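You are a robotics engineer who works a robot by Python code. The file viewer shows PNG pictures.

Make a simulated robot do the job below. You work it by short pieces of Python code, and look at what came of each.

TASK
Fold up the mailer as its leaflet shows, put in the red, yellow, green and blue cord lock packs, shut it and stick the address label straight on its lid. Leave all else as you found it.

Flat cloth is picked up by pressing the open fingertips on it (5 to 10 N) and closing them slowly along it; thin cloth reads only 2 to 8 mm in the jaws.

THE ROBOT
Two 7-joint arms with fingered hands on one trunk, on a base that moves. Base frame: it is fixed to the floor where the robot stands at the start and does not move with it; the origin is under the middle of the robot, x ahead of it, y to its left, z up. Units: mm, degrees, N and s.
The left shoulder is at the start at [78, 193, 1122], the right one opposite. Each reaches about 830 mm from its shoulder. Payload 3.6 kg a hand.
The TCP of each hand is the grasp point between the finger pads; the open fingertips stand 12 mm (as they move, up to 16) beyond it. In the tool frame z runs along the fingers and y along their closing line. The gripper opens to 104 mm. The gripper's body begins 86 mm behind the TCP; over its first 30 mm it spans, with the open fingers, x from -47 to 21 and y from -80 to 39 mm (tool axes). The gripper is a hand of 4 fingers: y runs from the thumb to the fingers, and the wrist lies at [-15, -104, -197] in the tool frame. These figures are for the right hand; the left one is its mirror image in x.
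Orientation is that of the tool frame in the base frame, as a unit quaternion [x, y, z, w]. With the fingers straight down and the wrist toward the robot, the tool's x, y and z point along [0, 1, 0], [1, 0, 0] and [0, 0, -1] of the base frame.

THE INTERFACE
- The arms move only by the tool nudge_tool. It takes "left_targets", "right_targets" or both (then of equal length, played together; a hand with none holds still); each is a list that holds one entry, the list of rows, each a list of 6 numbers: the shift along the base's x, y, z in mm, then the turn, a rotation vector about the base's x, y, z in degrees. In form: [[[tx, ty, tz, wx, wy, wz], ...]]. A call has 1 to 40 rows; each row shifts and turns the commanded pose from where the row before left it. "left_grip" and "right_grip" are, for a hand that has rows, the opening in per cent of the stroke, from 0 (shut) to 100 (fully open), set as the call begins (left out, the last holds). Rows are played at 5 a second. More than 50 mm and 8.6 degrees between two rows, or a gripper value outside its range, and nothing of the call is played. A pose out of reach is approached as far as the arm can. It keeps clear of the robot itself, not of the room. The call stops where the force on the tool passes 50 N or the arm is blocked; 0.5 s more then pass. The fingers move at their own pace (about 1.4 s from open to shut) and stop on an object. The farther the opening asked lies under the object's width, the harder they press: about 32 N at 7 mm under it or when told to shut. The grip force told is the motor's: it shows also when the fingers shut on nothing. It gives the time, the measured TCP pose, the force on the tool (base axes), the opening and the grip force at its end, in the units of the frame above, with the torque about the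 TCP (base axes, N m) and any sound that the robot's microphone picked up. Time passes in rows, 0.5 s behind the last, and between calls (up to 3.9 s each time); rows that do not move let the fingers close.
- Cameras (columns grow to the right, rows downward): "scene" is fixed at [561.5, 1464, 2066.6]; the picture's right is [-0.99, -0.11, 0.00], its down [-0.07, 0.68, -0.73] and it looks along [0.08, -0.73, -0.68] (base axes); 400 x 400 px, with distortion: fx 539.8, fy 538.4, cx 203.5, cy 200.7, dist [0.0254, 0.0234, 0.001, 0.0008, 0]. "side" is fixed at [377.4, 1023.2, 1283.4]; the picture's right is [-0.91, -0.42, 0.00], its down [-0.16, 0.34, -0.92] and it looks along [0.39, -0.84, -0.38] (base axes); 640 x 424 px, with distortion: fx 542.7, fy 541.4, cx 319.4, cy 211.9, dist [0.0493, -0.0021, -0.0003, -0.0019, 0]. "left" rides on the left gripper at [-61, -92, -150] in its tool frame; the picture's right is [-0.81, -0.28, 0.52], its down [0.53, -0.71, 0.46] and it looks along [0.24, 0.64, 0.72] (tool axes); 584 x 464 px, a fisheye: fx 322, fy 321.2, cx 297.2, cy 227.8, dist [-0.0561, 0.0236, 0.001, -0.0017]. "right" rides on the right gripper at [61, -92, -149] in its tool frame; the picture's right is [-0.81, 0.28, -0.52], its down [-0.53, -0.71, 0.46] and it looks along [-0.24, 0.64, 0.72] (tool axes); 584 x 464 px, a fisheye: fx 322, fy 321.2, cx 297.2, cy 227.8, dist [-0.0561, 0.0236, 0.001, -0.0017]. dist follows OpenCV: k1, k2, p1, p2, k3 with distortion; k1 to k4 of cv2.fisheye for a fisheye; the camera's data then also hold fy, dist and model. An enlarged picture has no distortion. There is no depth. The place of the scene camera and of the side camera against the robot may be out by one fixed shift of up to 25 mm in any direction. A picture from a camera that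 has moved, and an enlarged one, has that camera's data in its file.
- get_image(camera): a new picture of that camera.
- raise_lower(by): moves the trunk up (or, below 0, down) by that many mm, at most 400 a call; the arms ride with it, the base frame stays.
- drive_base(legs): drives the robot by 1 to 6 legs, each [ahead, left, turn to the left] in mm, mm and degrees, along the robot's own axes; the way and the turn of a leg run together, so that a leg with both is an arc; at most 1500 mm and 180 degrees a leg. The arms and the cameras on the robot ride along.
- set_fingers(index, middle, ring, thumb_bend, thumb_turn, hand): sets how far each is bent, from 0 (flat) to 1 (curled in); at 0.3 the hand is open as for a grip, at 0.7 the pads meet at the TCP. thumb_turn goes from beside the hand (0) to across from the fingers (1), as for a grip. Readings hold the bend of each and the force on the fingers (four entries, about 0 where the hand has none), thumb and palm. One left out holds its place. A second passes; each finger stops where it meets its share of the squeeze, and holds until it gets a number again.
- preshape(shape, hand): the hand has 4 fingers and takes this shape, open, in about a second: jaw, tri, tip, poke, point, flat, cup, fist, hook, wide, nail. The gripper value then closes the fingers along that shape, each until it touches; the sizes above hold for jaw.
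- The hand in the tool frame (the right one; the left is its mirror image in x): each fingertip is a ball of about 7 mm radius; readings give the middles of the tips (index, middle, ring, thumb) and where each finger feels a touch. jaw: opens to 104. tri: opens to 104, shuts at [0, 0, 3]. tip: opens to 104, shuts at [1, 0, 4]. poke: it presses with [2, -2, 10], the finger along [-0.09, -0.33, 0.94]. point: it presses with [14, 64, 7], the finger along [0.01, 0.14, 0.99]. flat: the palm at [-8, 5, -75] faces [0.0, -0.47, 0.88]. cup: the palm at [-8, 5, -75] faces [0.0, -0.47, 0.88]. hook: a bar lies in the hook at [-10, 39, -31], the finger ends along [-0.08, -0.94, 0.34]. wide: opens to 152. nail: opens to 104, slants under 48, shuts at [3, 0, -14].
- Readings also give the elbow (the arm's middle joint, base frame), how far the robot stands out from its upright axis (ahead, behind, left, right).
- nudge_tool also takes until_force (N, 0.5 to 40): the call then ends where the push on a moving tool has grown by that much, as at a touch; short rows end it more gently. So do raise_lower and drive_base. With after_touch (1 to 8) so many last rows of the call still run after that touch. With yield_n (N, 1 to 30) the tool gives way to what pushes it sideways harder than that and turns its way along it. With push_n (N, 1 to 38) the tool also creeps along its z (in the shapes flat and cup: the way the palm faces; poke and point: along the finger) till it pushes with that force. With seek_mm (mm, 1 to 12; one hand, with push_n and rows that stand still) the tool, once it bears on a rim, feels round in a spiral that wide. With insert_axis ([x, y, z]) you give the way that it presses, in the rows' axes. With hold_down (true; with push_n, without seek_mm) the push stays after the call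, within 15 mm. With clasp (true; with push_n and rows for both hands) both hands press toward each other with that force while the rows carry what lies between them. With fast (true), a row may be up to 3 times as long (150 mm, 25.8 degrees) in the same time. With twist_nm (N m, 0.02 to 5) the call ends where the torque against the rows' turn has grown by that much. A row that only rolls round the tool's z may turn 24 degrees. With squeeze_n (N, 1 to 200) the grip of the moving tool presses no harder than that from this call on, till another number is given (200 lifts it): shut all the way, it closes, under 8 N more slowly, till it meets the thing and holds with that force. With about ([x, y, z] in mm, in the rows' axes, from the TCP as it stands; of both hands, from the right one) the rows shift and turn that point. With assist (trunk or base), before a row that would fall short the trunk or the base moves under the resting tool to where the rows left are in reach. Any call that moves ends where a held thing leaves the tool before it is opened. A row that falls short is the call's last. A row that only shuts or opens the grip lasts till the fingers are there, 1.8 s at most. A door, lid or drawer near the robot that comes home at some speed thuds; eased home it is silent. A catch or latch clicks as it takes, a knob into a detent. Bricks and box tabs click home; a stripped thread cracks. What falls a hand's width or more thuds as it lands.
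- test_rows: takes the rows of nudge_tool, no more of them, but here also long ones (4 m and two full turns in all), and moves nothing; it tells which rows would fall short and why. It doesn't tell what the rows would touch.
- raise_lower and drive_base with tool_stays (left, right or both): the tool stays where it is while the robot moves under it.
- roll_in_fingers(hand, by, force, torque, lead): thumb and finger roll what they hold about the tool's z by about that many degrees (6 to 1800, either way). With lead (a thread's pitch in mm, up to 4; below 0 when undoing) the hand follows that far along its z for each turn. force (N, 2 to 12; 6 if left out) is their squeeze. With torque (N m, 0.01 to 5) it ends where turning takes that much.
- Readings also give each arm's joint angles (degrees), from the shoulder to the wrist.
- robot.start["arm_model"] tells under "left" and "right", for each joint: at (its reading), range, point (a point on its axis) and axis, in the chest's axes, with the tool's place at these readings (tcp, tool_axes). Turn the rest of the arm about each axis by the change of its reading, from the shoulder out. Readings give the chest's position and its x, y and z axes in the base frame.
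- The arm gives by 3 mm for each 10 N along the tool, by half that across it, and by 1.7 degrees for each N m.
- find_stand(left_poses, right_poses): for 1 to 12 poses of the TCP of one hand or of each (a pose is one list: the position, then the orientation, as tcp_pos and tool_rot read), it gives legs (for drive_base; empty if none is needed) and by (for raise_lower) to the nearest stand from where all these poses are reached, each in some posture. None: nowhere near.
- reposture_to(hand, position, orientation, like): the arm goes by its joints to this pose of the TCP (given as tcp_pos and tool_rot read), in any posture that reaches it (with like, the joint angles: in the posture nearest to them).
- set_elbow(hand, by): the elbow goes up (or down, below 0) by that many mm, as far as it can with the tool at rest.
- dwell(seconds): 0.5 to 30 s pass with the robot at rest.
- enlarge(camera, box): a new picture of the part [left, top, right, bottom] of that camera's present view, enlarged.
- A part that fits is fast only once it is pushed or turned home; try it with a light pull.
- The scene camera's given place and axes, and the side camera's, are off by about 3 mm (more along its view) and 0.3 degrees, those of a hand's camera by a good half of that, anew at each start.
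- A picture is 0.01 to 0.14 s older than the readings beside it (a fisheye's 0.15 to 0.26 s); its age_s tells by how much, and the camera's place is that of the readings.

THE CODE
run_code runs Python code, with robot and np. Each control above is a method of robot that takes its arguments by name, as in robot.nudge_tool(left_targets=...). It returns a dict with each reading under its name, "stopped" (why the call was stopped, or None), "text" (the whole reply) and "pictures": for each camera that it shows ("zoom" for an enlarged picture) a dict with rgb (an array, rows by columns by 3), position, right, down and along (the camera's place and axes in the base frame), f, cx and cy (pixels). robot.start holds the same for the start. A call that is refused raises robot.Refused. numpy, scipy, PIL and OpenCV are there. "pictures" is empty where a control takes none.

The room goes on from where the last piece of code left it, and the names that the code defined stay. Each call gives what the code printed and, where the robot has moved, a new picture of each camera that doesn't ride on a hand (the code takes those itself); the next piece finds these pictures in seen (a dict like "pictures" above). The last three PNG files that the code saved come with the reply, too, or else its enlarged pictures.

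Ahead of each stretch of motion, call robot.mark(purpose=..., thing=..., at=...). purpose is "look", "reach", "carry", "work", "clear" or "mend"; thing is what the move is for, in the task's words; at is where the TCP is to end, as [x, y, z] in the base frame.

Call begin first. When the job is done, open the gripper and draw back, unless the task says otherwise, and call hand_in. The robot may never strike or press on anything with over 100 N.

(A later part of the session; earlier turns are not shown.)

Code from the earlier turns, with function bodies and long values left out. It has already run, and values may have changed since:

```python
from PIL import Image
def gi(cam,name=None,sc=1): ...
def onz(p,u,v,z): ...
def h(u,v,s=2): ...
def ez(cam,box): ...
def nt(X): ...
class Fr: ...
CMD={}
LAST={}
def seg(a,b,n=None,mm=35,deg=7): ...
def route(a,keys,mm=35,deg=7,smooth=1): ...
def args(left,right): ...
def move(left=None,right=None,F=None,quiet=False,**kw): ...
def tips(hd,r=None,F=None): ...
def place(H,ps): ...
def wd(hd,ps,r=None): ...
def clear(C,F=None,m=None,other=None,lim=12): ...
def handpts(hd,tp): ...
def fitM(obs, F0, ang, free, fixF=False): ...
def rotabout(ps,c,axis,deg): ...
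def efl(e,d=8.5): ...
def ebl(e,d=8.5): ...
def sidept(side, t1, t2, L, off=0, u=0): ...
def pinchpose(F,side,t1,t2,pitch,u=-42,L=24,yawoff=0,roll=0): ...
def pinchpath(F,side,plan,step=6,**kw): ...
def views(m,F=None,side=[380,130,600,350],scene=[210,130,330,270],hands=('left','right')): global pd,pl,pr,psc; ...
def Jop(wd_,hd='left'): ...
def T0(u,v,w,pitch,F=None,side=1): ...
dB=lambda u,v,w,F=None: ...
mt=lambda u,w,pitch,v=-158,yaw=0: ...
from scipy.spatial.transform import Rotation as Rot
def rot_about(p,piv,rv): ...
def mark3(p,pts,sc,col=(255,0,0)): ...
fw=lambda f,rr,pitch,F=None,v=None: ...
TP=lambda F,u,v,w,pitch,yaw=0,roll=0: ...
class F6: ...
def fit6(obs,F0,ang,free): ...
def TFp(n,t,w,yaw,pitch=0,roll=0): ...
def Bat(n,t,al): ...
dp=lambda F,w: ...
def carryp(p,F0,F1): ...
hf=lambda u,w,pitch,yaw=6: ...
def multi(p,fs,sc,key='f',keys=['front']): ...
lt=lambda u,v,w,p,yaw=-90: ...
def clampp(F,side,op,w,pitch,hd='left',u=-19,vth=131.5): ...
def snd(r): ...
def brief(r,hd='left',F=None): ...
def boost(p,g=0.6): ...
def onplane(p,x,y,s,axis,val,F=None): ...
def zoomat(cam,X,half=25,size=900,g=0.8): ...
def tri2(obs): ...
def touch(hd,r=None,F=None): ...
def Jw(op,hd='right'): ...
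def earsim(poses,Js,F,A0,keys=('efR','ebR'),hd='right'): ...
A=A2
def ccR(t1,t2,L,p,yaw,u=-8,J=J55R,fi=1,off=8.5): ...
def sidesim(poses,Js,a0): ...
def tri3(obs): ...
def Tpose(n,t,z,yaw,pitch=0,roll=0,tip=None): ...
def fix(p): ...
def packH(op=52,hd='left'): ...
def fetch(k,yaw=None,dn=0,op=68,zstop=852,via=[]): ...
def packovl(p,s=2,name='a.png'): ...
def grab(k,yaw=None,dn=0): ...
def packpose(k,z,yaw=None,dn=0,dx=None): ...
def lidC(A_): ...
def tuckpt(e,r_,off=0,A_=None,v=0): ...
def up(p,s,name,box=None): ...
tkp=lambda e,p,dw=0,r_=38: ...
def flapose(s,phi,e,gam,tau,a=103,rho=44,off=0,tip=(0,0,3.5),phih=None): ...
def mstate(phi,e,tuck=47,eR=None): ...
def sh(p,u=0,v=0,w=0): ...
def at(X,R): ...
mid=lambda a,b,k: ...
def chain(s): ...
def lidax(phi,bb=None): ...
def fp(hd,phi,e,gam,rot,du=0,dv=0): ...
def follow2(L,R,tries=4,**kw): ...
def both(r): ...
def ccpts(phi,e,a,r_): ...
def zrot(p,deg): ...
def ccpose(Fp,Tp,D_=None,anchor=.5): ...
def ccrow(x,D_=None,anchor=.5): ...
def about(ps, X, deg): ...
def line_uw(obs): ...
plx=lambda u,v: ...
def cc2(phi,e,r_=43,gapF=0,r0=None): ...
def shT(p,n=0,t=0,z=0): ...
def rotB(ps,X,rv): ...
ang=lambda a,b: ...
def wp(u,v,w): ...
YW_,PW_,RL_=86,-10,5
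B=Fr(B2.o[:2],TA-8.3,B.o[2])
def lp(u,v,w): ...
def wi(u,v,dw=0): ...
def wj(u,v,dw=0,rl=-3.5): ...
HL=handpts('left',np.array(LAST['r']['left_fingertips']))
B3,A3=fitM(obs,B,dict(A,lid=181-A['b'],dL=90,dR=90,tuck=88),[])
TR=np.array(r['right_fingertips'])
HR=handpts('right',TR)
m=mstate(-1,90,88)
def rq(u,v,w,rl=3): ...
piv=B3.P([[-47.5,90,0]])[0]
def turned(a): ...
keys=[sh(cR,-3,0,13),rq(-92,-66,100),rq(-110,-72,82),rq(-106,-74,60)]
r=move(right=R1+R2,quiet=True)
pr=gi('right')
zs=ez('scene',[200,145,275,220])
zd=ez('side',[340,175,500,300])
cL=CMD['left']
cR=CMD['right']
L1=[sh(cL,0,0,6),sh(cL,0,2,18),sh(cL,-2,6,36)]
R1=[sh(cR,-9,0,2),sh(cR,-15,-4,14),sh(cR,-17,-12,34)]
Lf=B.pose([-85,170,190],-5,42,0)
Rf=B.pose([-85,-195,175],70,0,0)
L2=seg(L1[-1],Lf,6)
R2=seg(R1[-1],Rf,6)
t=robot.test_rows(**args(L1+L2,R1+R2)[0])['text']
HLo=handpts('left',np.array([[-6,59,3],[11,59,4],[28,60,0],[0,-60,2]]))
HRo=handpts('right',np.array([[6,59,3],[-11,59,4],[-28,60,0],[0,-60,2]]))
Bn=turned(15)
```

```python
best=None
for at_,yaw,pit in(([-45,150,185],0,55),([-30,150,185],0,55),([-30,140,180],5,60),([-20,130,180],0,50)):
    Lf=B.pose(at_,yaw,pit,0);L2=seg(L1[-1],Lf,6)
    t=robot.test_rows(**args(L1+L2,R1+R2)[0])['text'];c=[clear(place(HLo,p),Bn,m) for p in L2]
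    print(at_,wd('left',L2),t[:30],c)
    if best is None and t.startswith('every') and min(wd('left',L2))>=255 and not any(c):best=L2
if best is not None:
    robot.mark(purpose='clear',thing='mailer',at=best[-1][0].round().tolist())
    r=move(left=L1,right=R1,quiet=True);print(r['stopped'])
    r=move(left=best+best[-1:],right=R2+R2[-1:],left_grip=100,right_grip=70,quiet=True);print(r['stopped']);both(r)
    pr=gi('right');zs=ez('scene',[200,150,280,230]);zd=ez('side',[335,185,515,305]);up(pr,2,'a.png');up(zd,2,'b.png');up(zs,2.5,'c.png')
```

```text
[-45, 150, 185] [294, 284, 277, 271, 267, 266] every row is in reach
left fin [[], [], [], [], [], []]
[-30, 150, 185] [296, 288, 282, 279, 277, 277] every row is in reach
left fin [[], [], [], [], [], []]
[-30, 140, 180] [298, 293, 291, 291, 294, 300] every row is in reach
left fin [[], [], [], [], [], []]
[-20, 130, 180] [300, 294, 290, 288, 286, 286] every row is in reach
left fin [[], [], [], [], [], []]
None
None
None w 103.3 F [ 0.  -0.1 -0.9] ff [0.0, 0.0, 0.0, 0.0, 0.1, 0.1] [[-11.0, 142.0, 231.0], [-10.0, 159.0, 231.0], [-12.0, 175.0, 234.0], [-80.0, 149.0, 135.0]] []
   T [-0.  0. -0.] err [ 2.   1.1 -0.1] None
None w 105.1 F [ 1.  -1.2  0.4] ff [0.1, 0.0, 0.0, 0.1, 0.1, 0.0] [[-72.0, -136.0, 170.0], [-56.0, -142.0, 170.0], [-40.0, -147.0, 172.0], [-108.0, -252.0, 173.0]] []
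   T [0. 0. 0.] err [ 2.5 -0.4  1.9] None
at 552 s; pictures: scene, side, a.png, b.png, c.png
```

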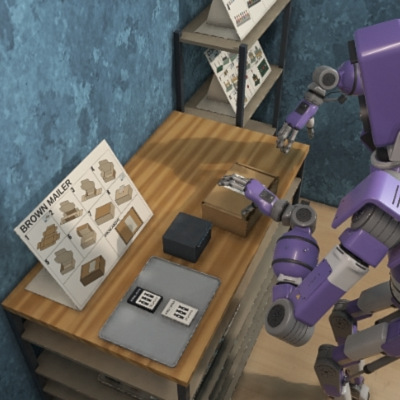

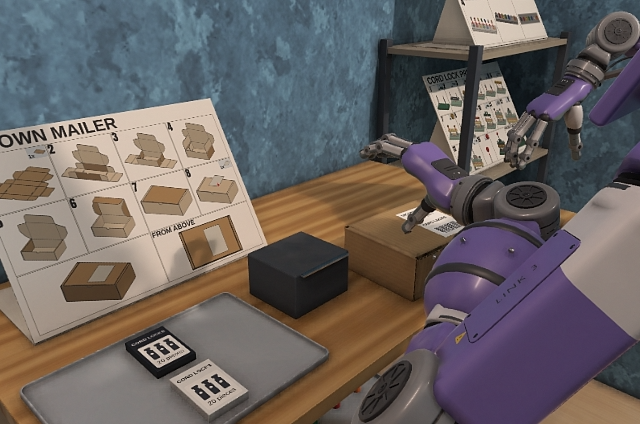

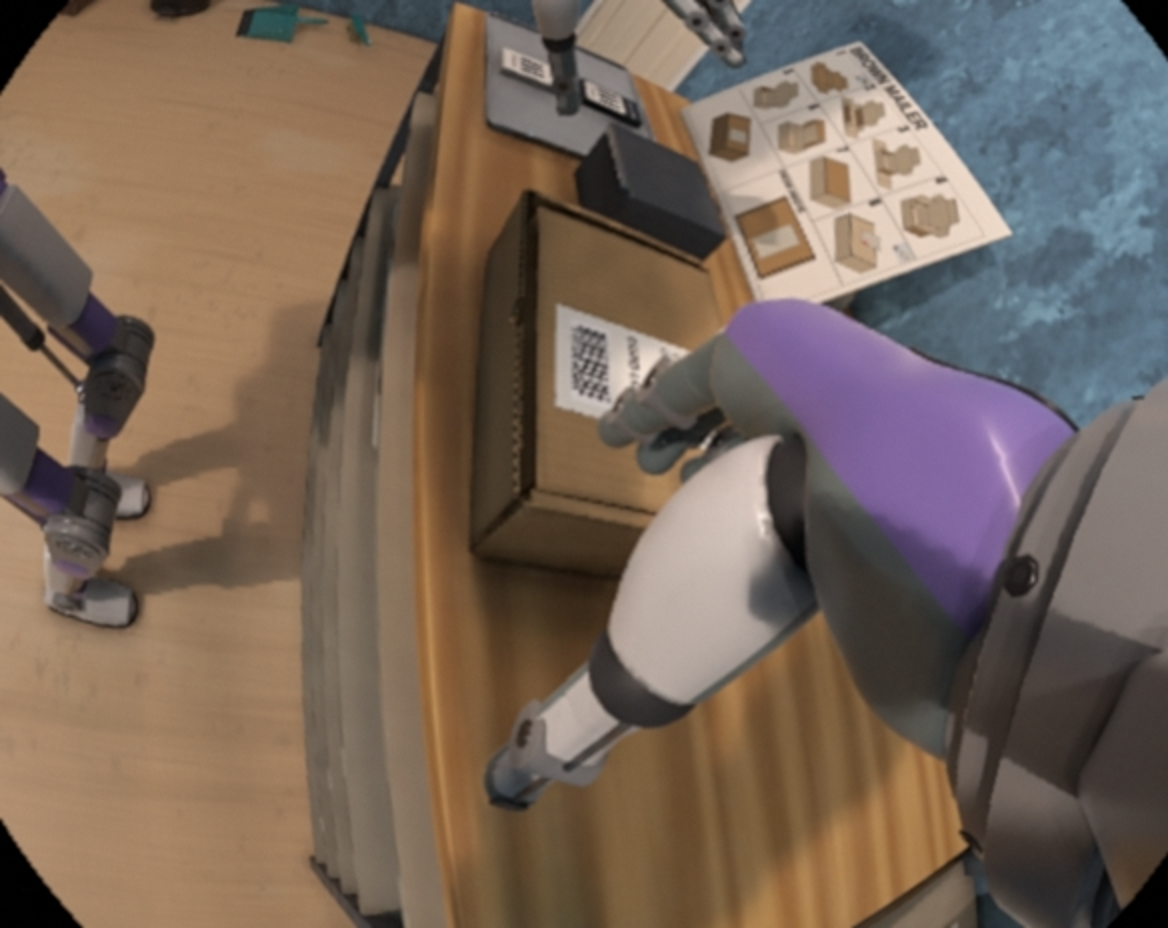

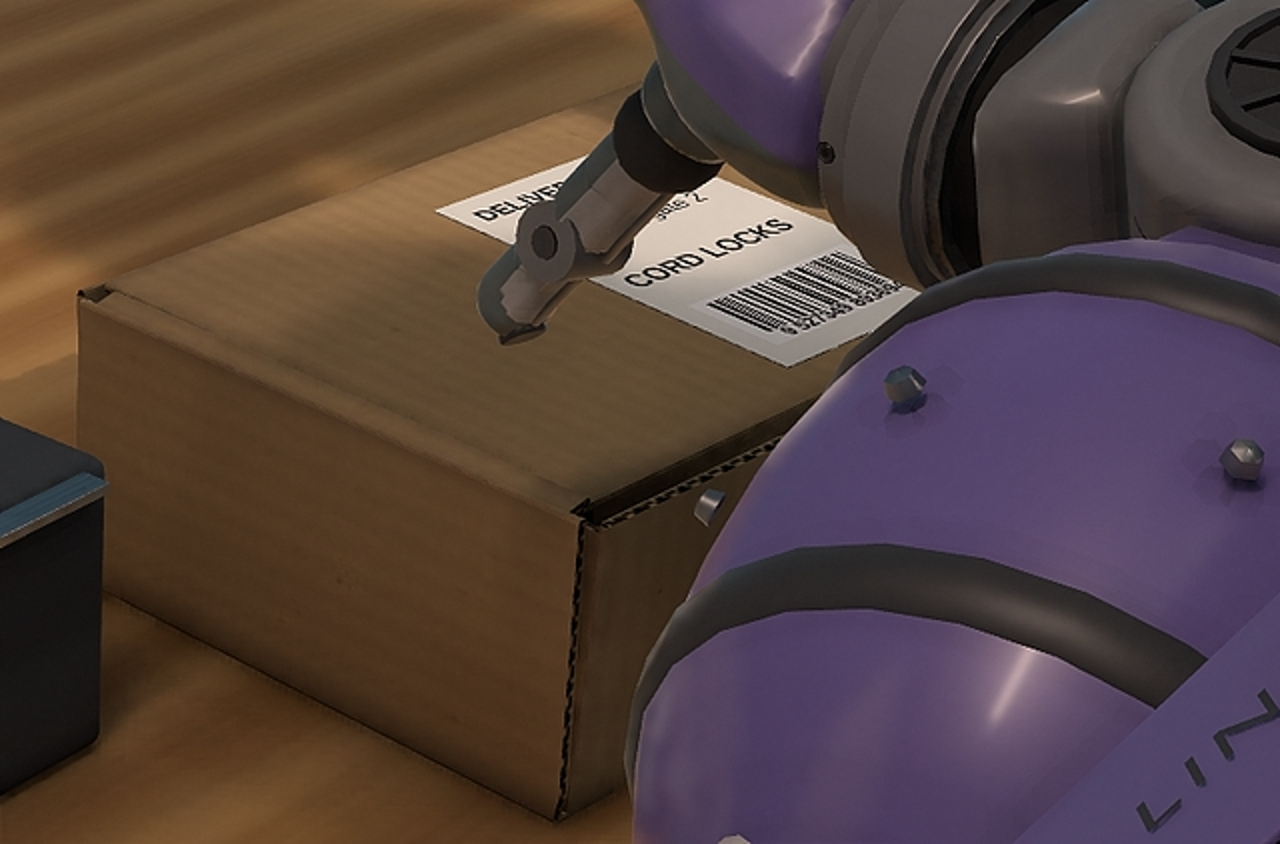

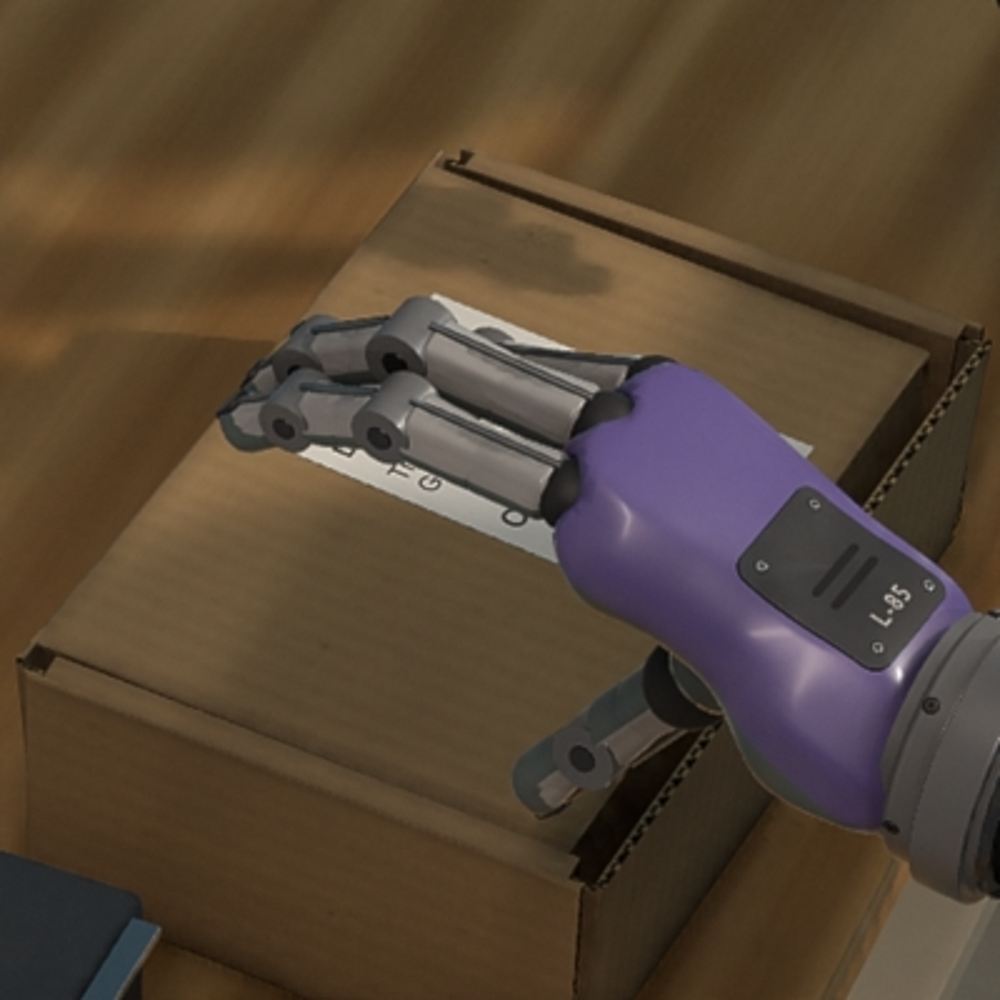

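```python
pl=gi('left')
z1=ez('side',[392,205,468,242]);z2=ez('side',[0,95,275,345])
im=Image.new('RGB',(1168+1000,928));im.paste(Image.fromarray(pl['rgb']).resize((1168,928),Image.BICUBIC),(0,0))
z3=robot.enlarge(camera='right',box=[225,85,385,295])['pictures']['zoom'];im.paste(Image.fromarray(z3['rgb']).resize((int(z3['rgb'].shape[1]*1.7),int(z3['rgb'].shape[0]*1.7)),Image.BICUBIC),(1168,0));im.save('a.png')
up(z1,2.2,'b.png');up(z2,2.2,'c.png')
```

```text
at 552 s; pictures: b.png, c.png
```

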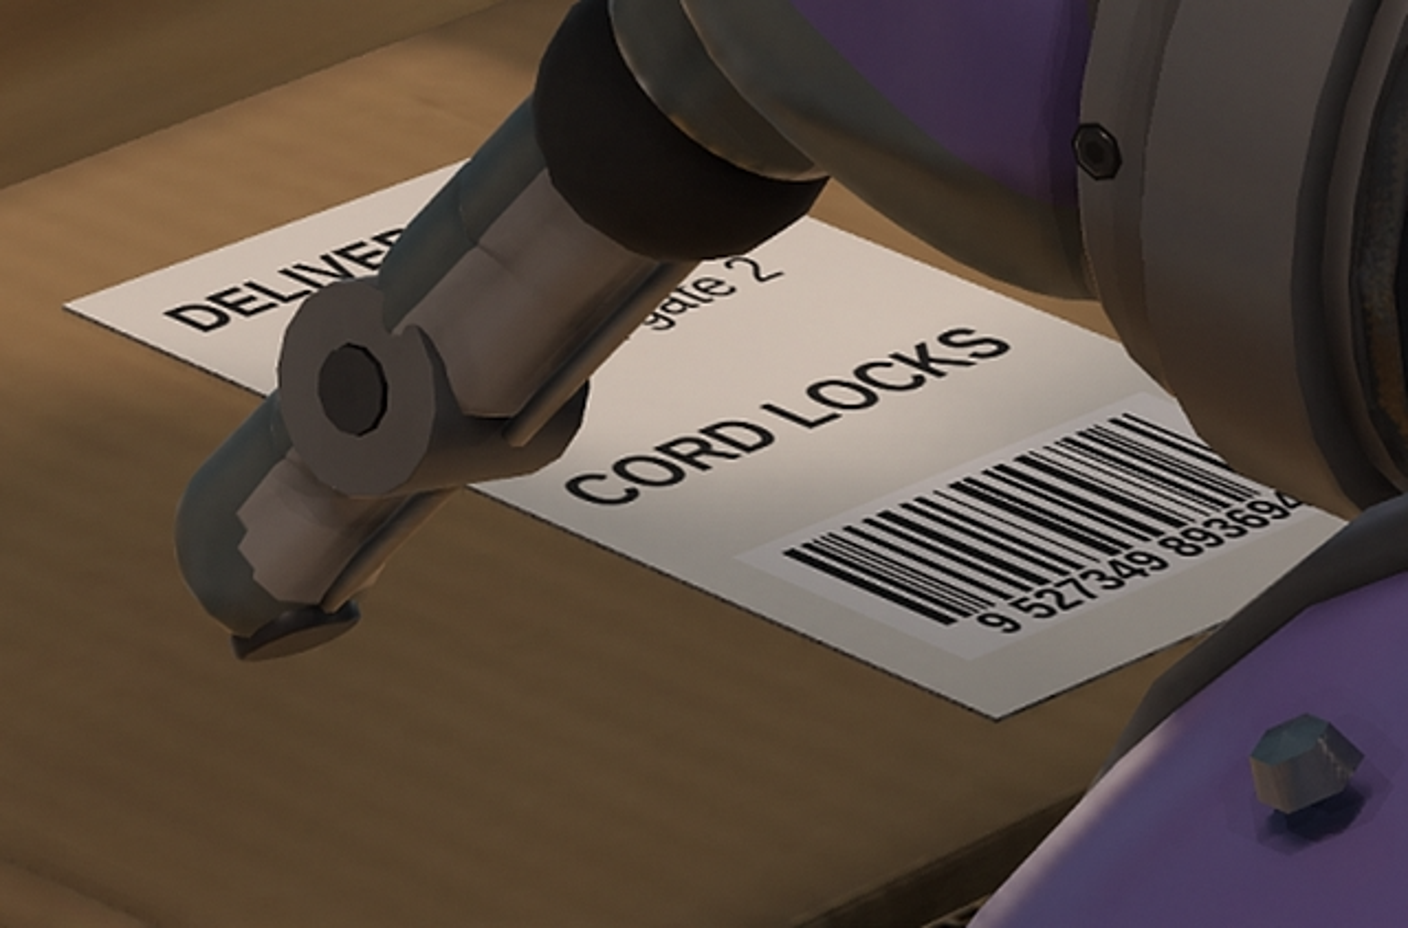

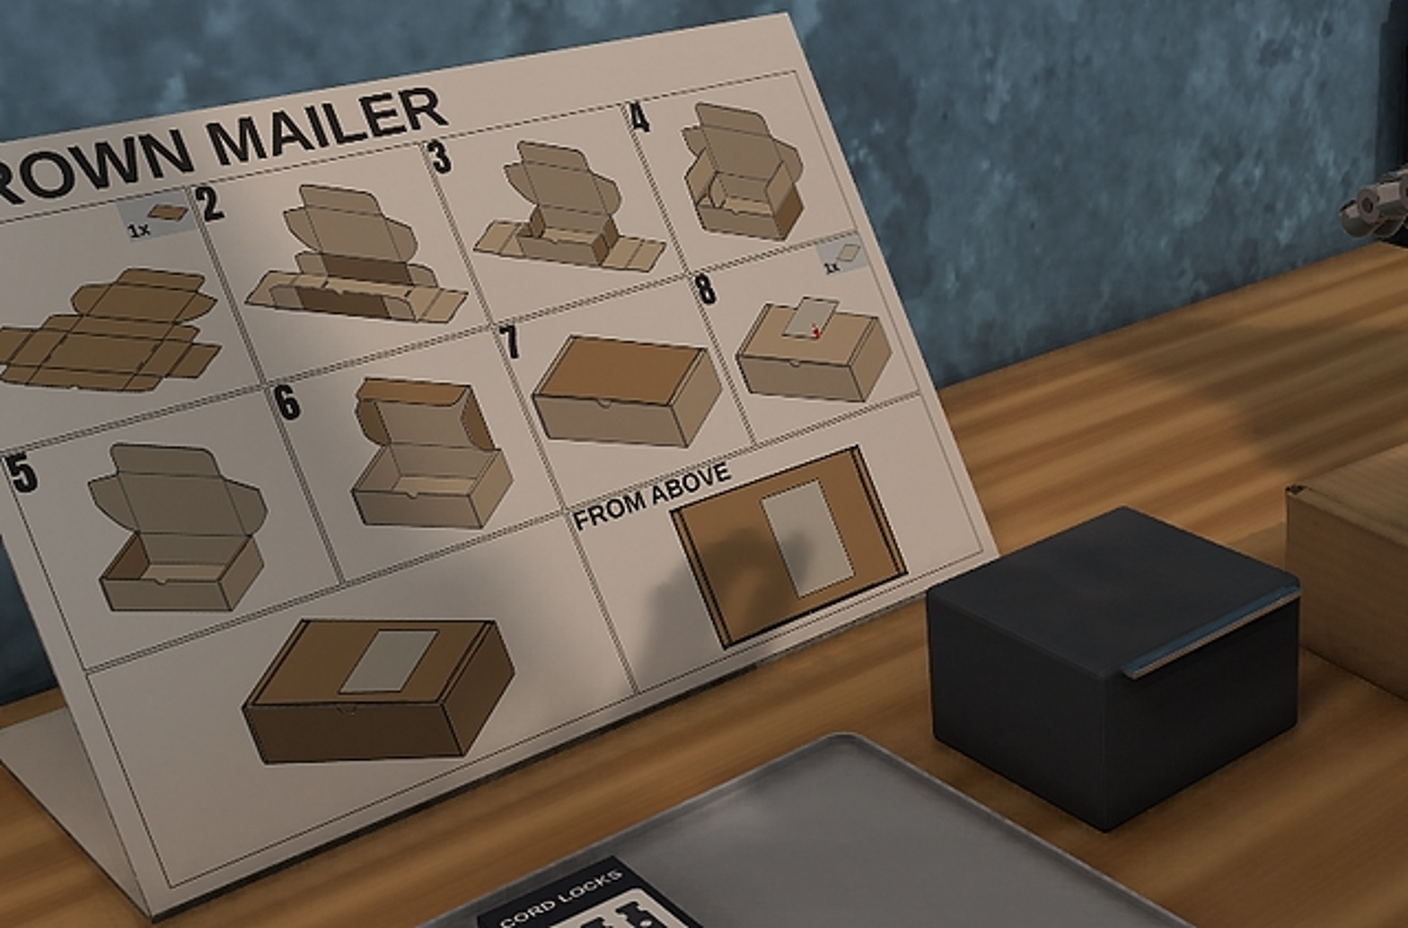

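```python
up(pl,2,'a.png');up(z3,2,'b.png')
obs=[(zs,40,642,2.5,'lid',(151,111)),(zs,440,155,2.5,'lid',(151,-111)),(zs,930,352,2.5,'lid',(302.5,-111)),(zd,107,286,2,'lid',(151,111)),(zd,592,500,2,'lid',(302.5,111)),(pr,540,206,2,'lid',(302.5,111)),(pr,537,487,2,'lid',(302.5,-111))]
B4,A4=fitM(obs,Bn,dict(A,lid=181-A['b'],dL=90,dR=90,tuck=88),['lid'])
for nm,(p,u,v,s,w) in dict(farL=(z1,63,306,2.2,75.5),nearL=(z1,999,718,2.2,74),farR=(zs,433,293,2.5,75.5),nearR=(zs,813,447,2.5,74)).items():
    print(nm,B4.inv(onz(p,*h(u,v,s),B.o[2]+w)).round(1))
for c in((-77,-122),(-77,122)):print(c,nt(B4.P([[c[0],c[1],0]])[0]))
```

```text
frame n,t [502.4 313.6] ang -5.6 {'f': 85.5, 'b': 90.0, 'dL': 90.0, 'ebL': 90.0, 'efL': 90.0, 'ebR': 90.0, 'sL': 90.0, 'iL': 180.0, 'sR': 90.0, 'efR': 90.0, 'iR': 180.0, 'lid': 90.8, 'tuck': 88.0, 'dR': 90.0} res [2.  2.6 2.4 0.7 1.5 1.4 1.5]
farL [53.7 17.3 75.5]
nearL [-63.3  23.8  74. ]
farR [ 52.  -59.1  75.5]
nearR [-63.  -54.5  74. ]
(-77, -122) [413.8 199.7 823.8]
(-77, 122) [437.8 442.6 823.8]
at 552 s; pictures: a.png, b.png
```

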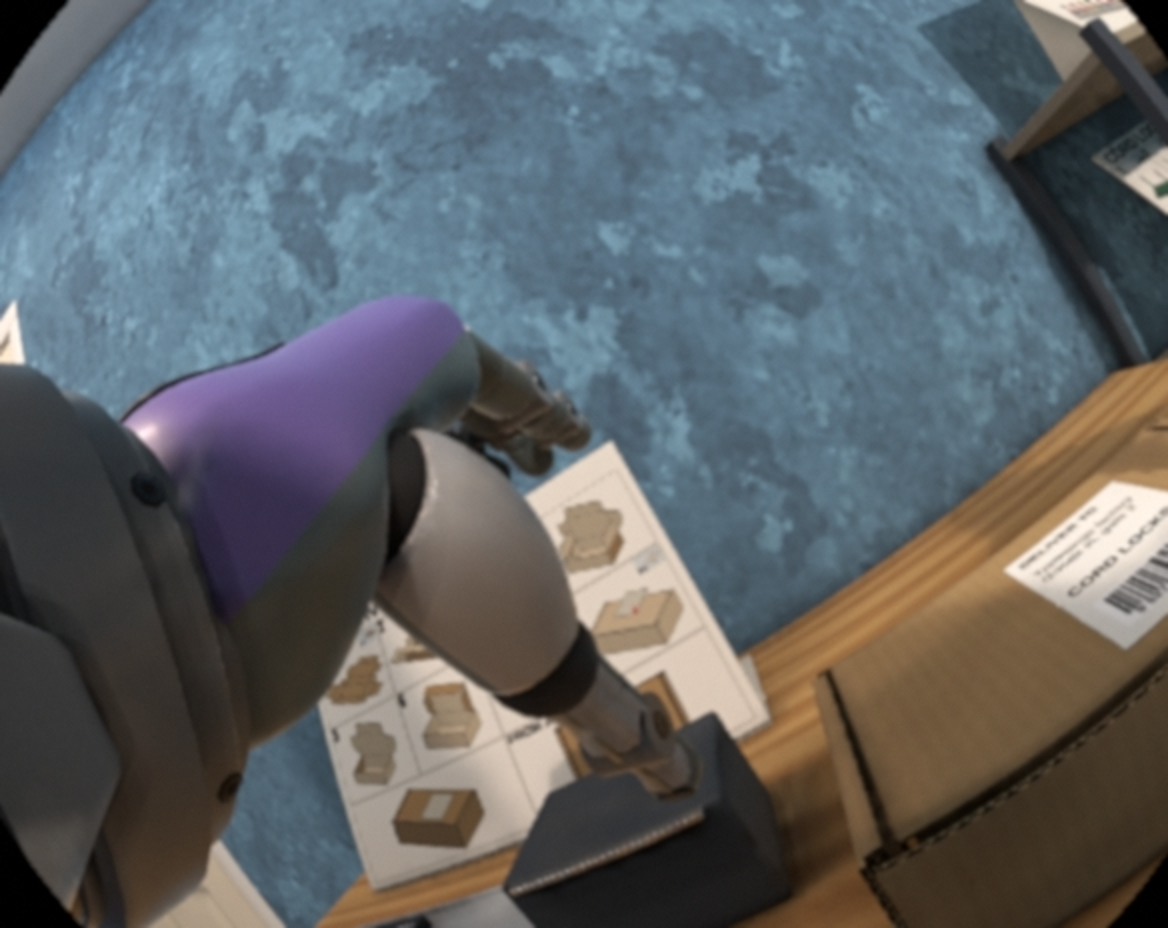

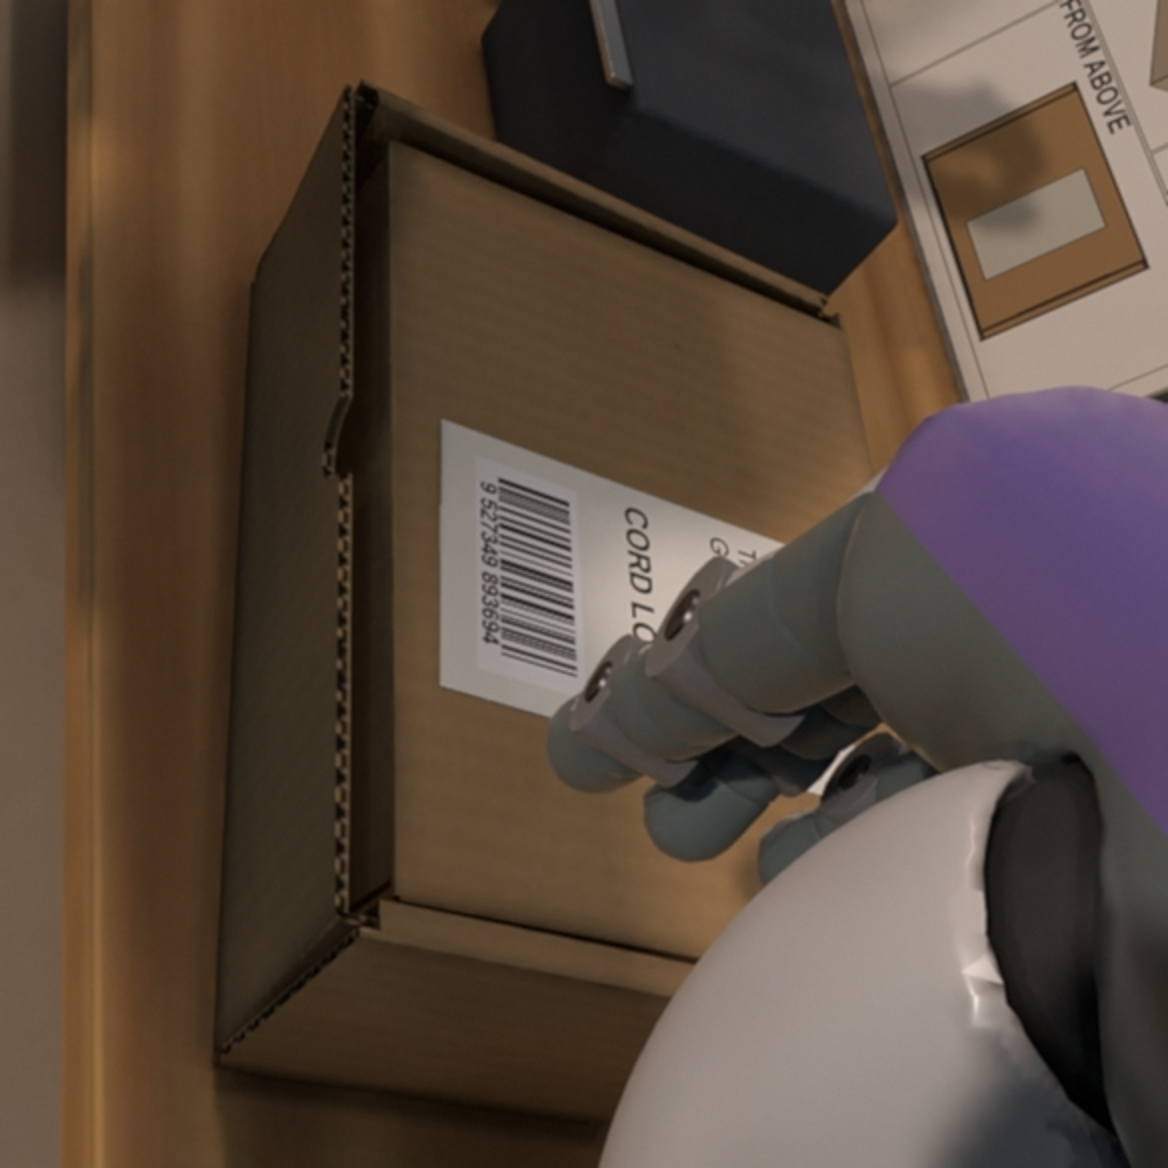

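```python
robot.mark(purpose='clear',thing='mailer',at=(CMD['left'][0]+[0,0,100]).round().tolist())
r=robot.raise_lower(by=100);LAST['r']=r;print(r['stopped']);print(tips('left',F=B4).round(),tips('right',F=B4).round(),r['left_gripper_width'],r['right_gripper_width'])
zs=ez('scene',[200,150,280,230]);zd=ez('side',[335,185,515,305]);up(zd,2,'b.png');up(zs,2.5,'c.png')
```

```text
None
[[-17. 140. 327.]
 [-15. 157. 327.]
 [-16. 173. 330.]
 [-86. 149. 232.]] [[ -91. -134.  269.]
 [ -75. -141.  268.]
 [ -59. -147.  271.]
 [-132. -249.  272.]] 103.2 105.1
at 554 s; pictures: scene, side, b.png, c.png
```

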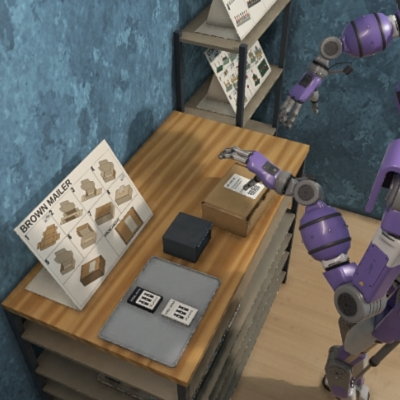

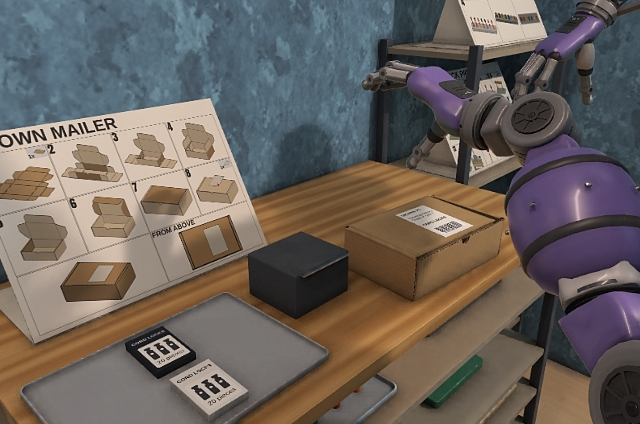

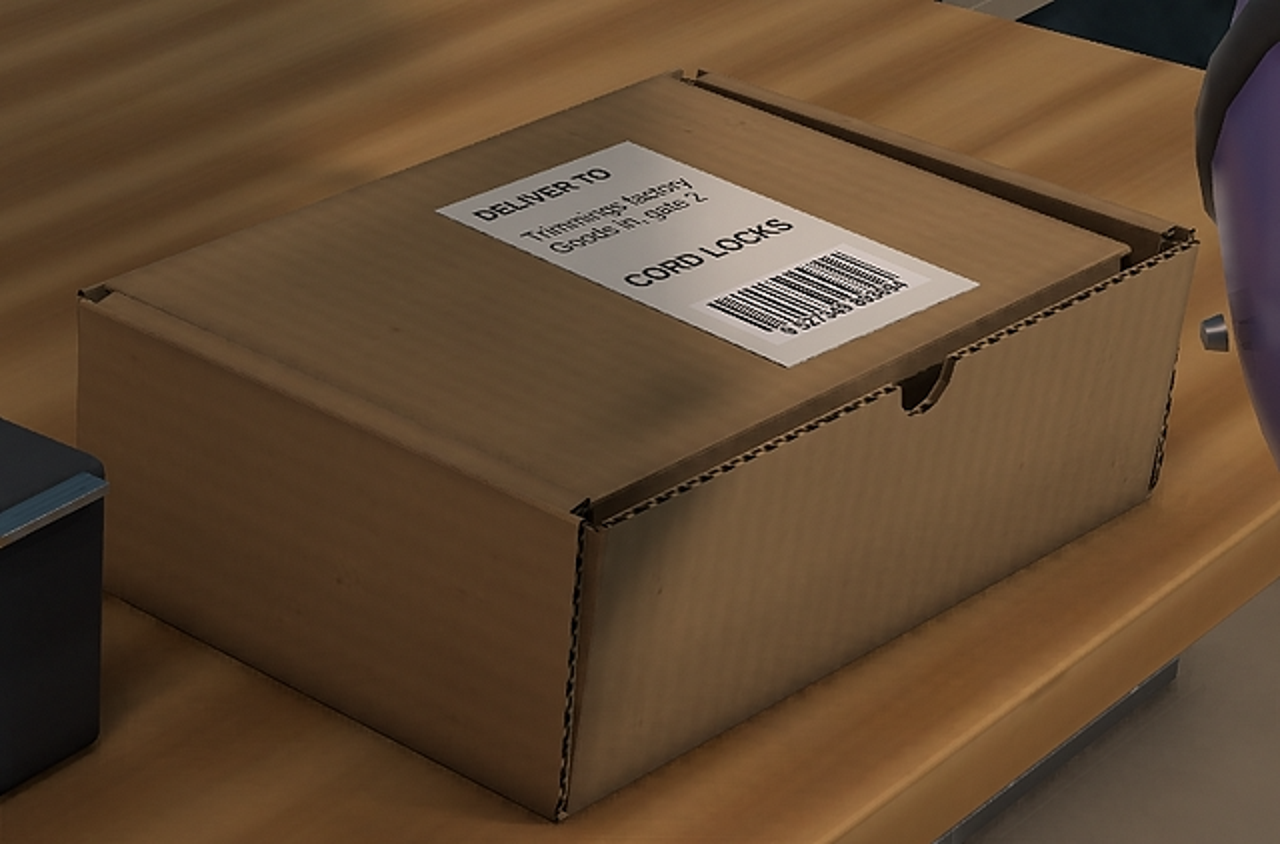

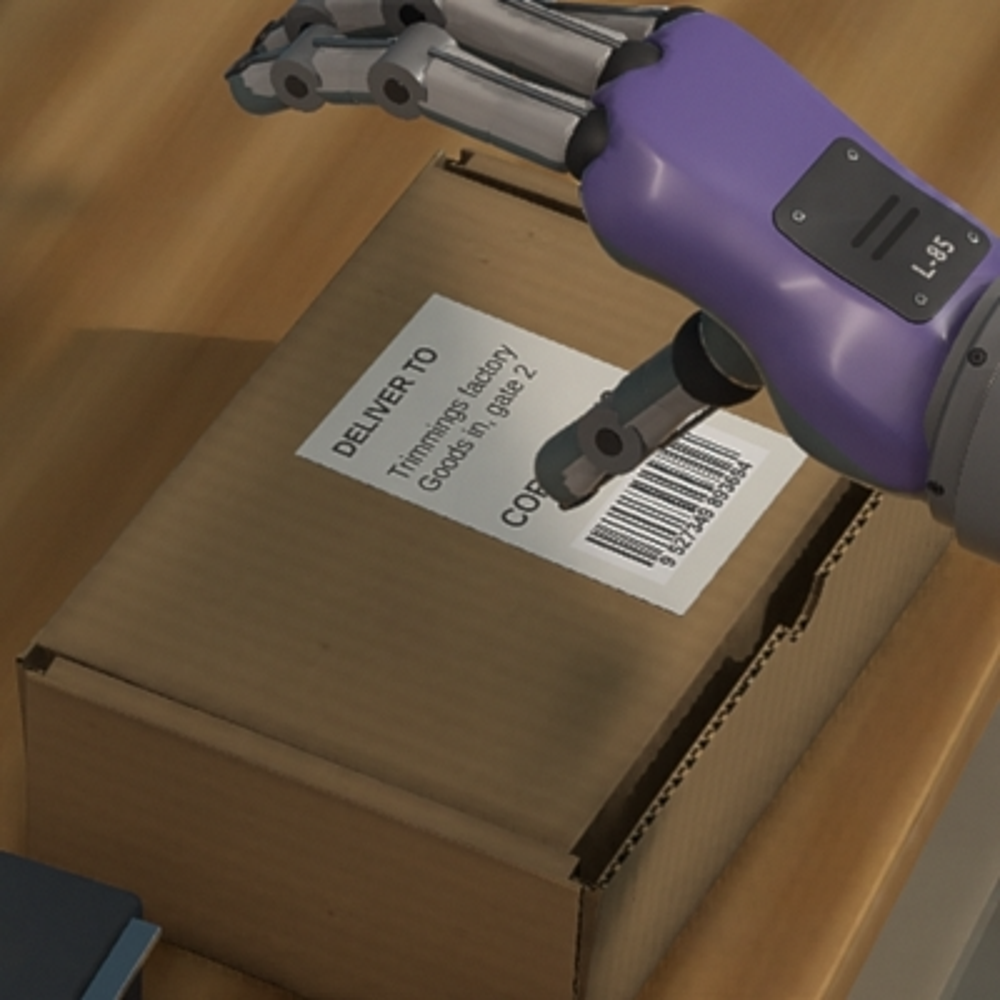

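Request:
hand_in()

```text
Handed in.
```

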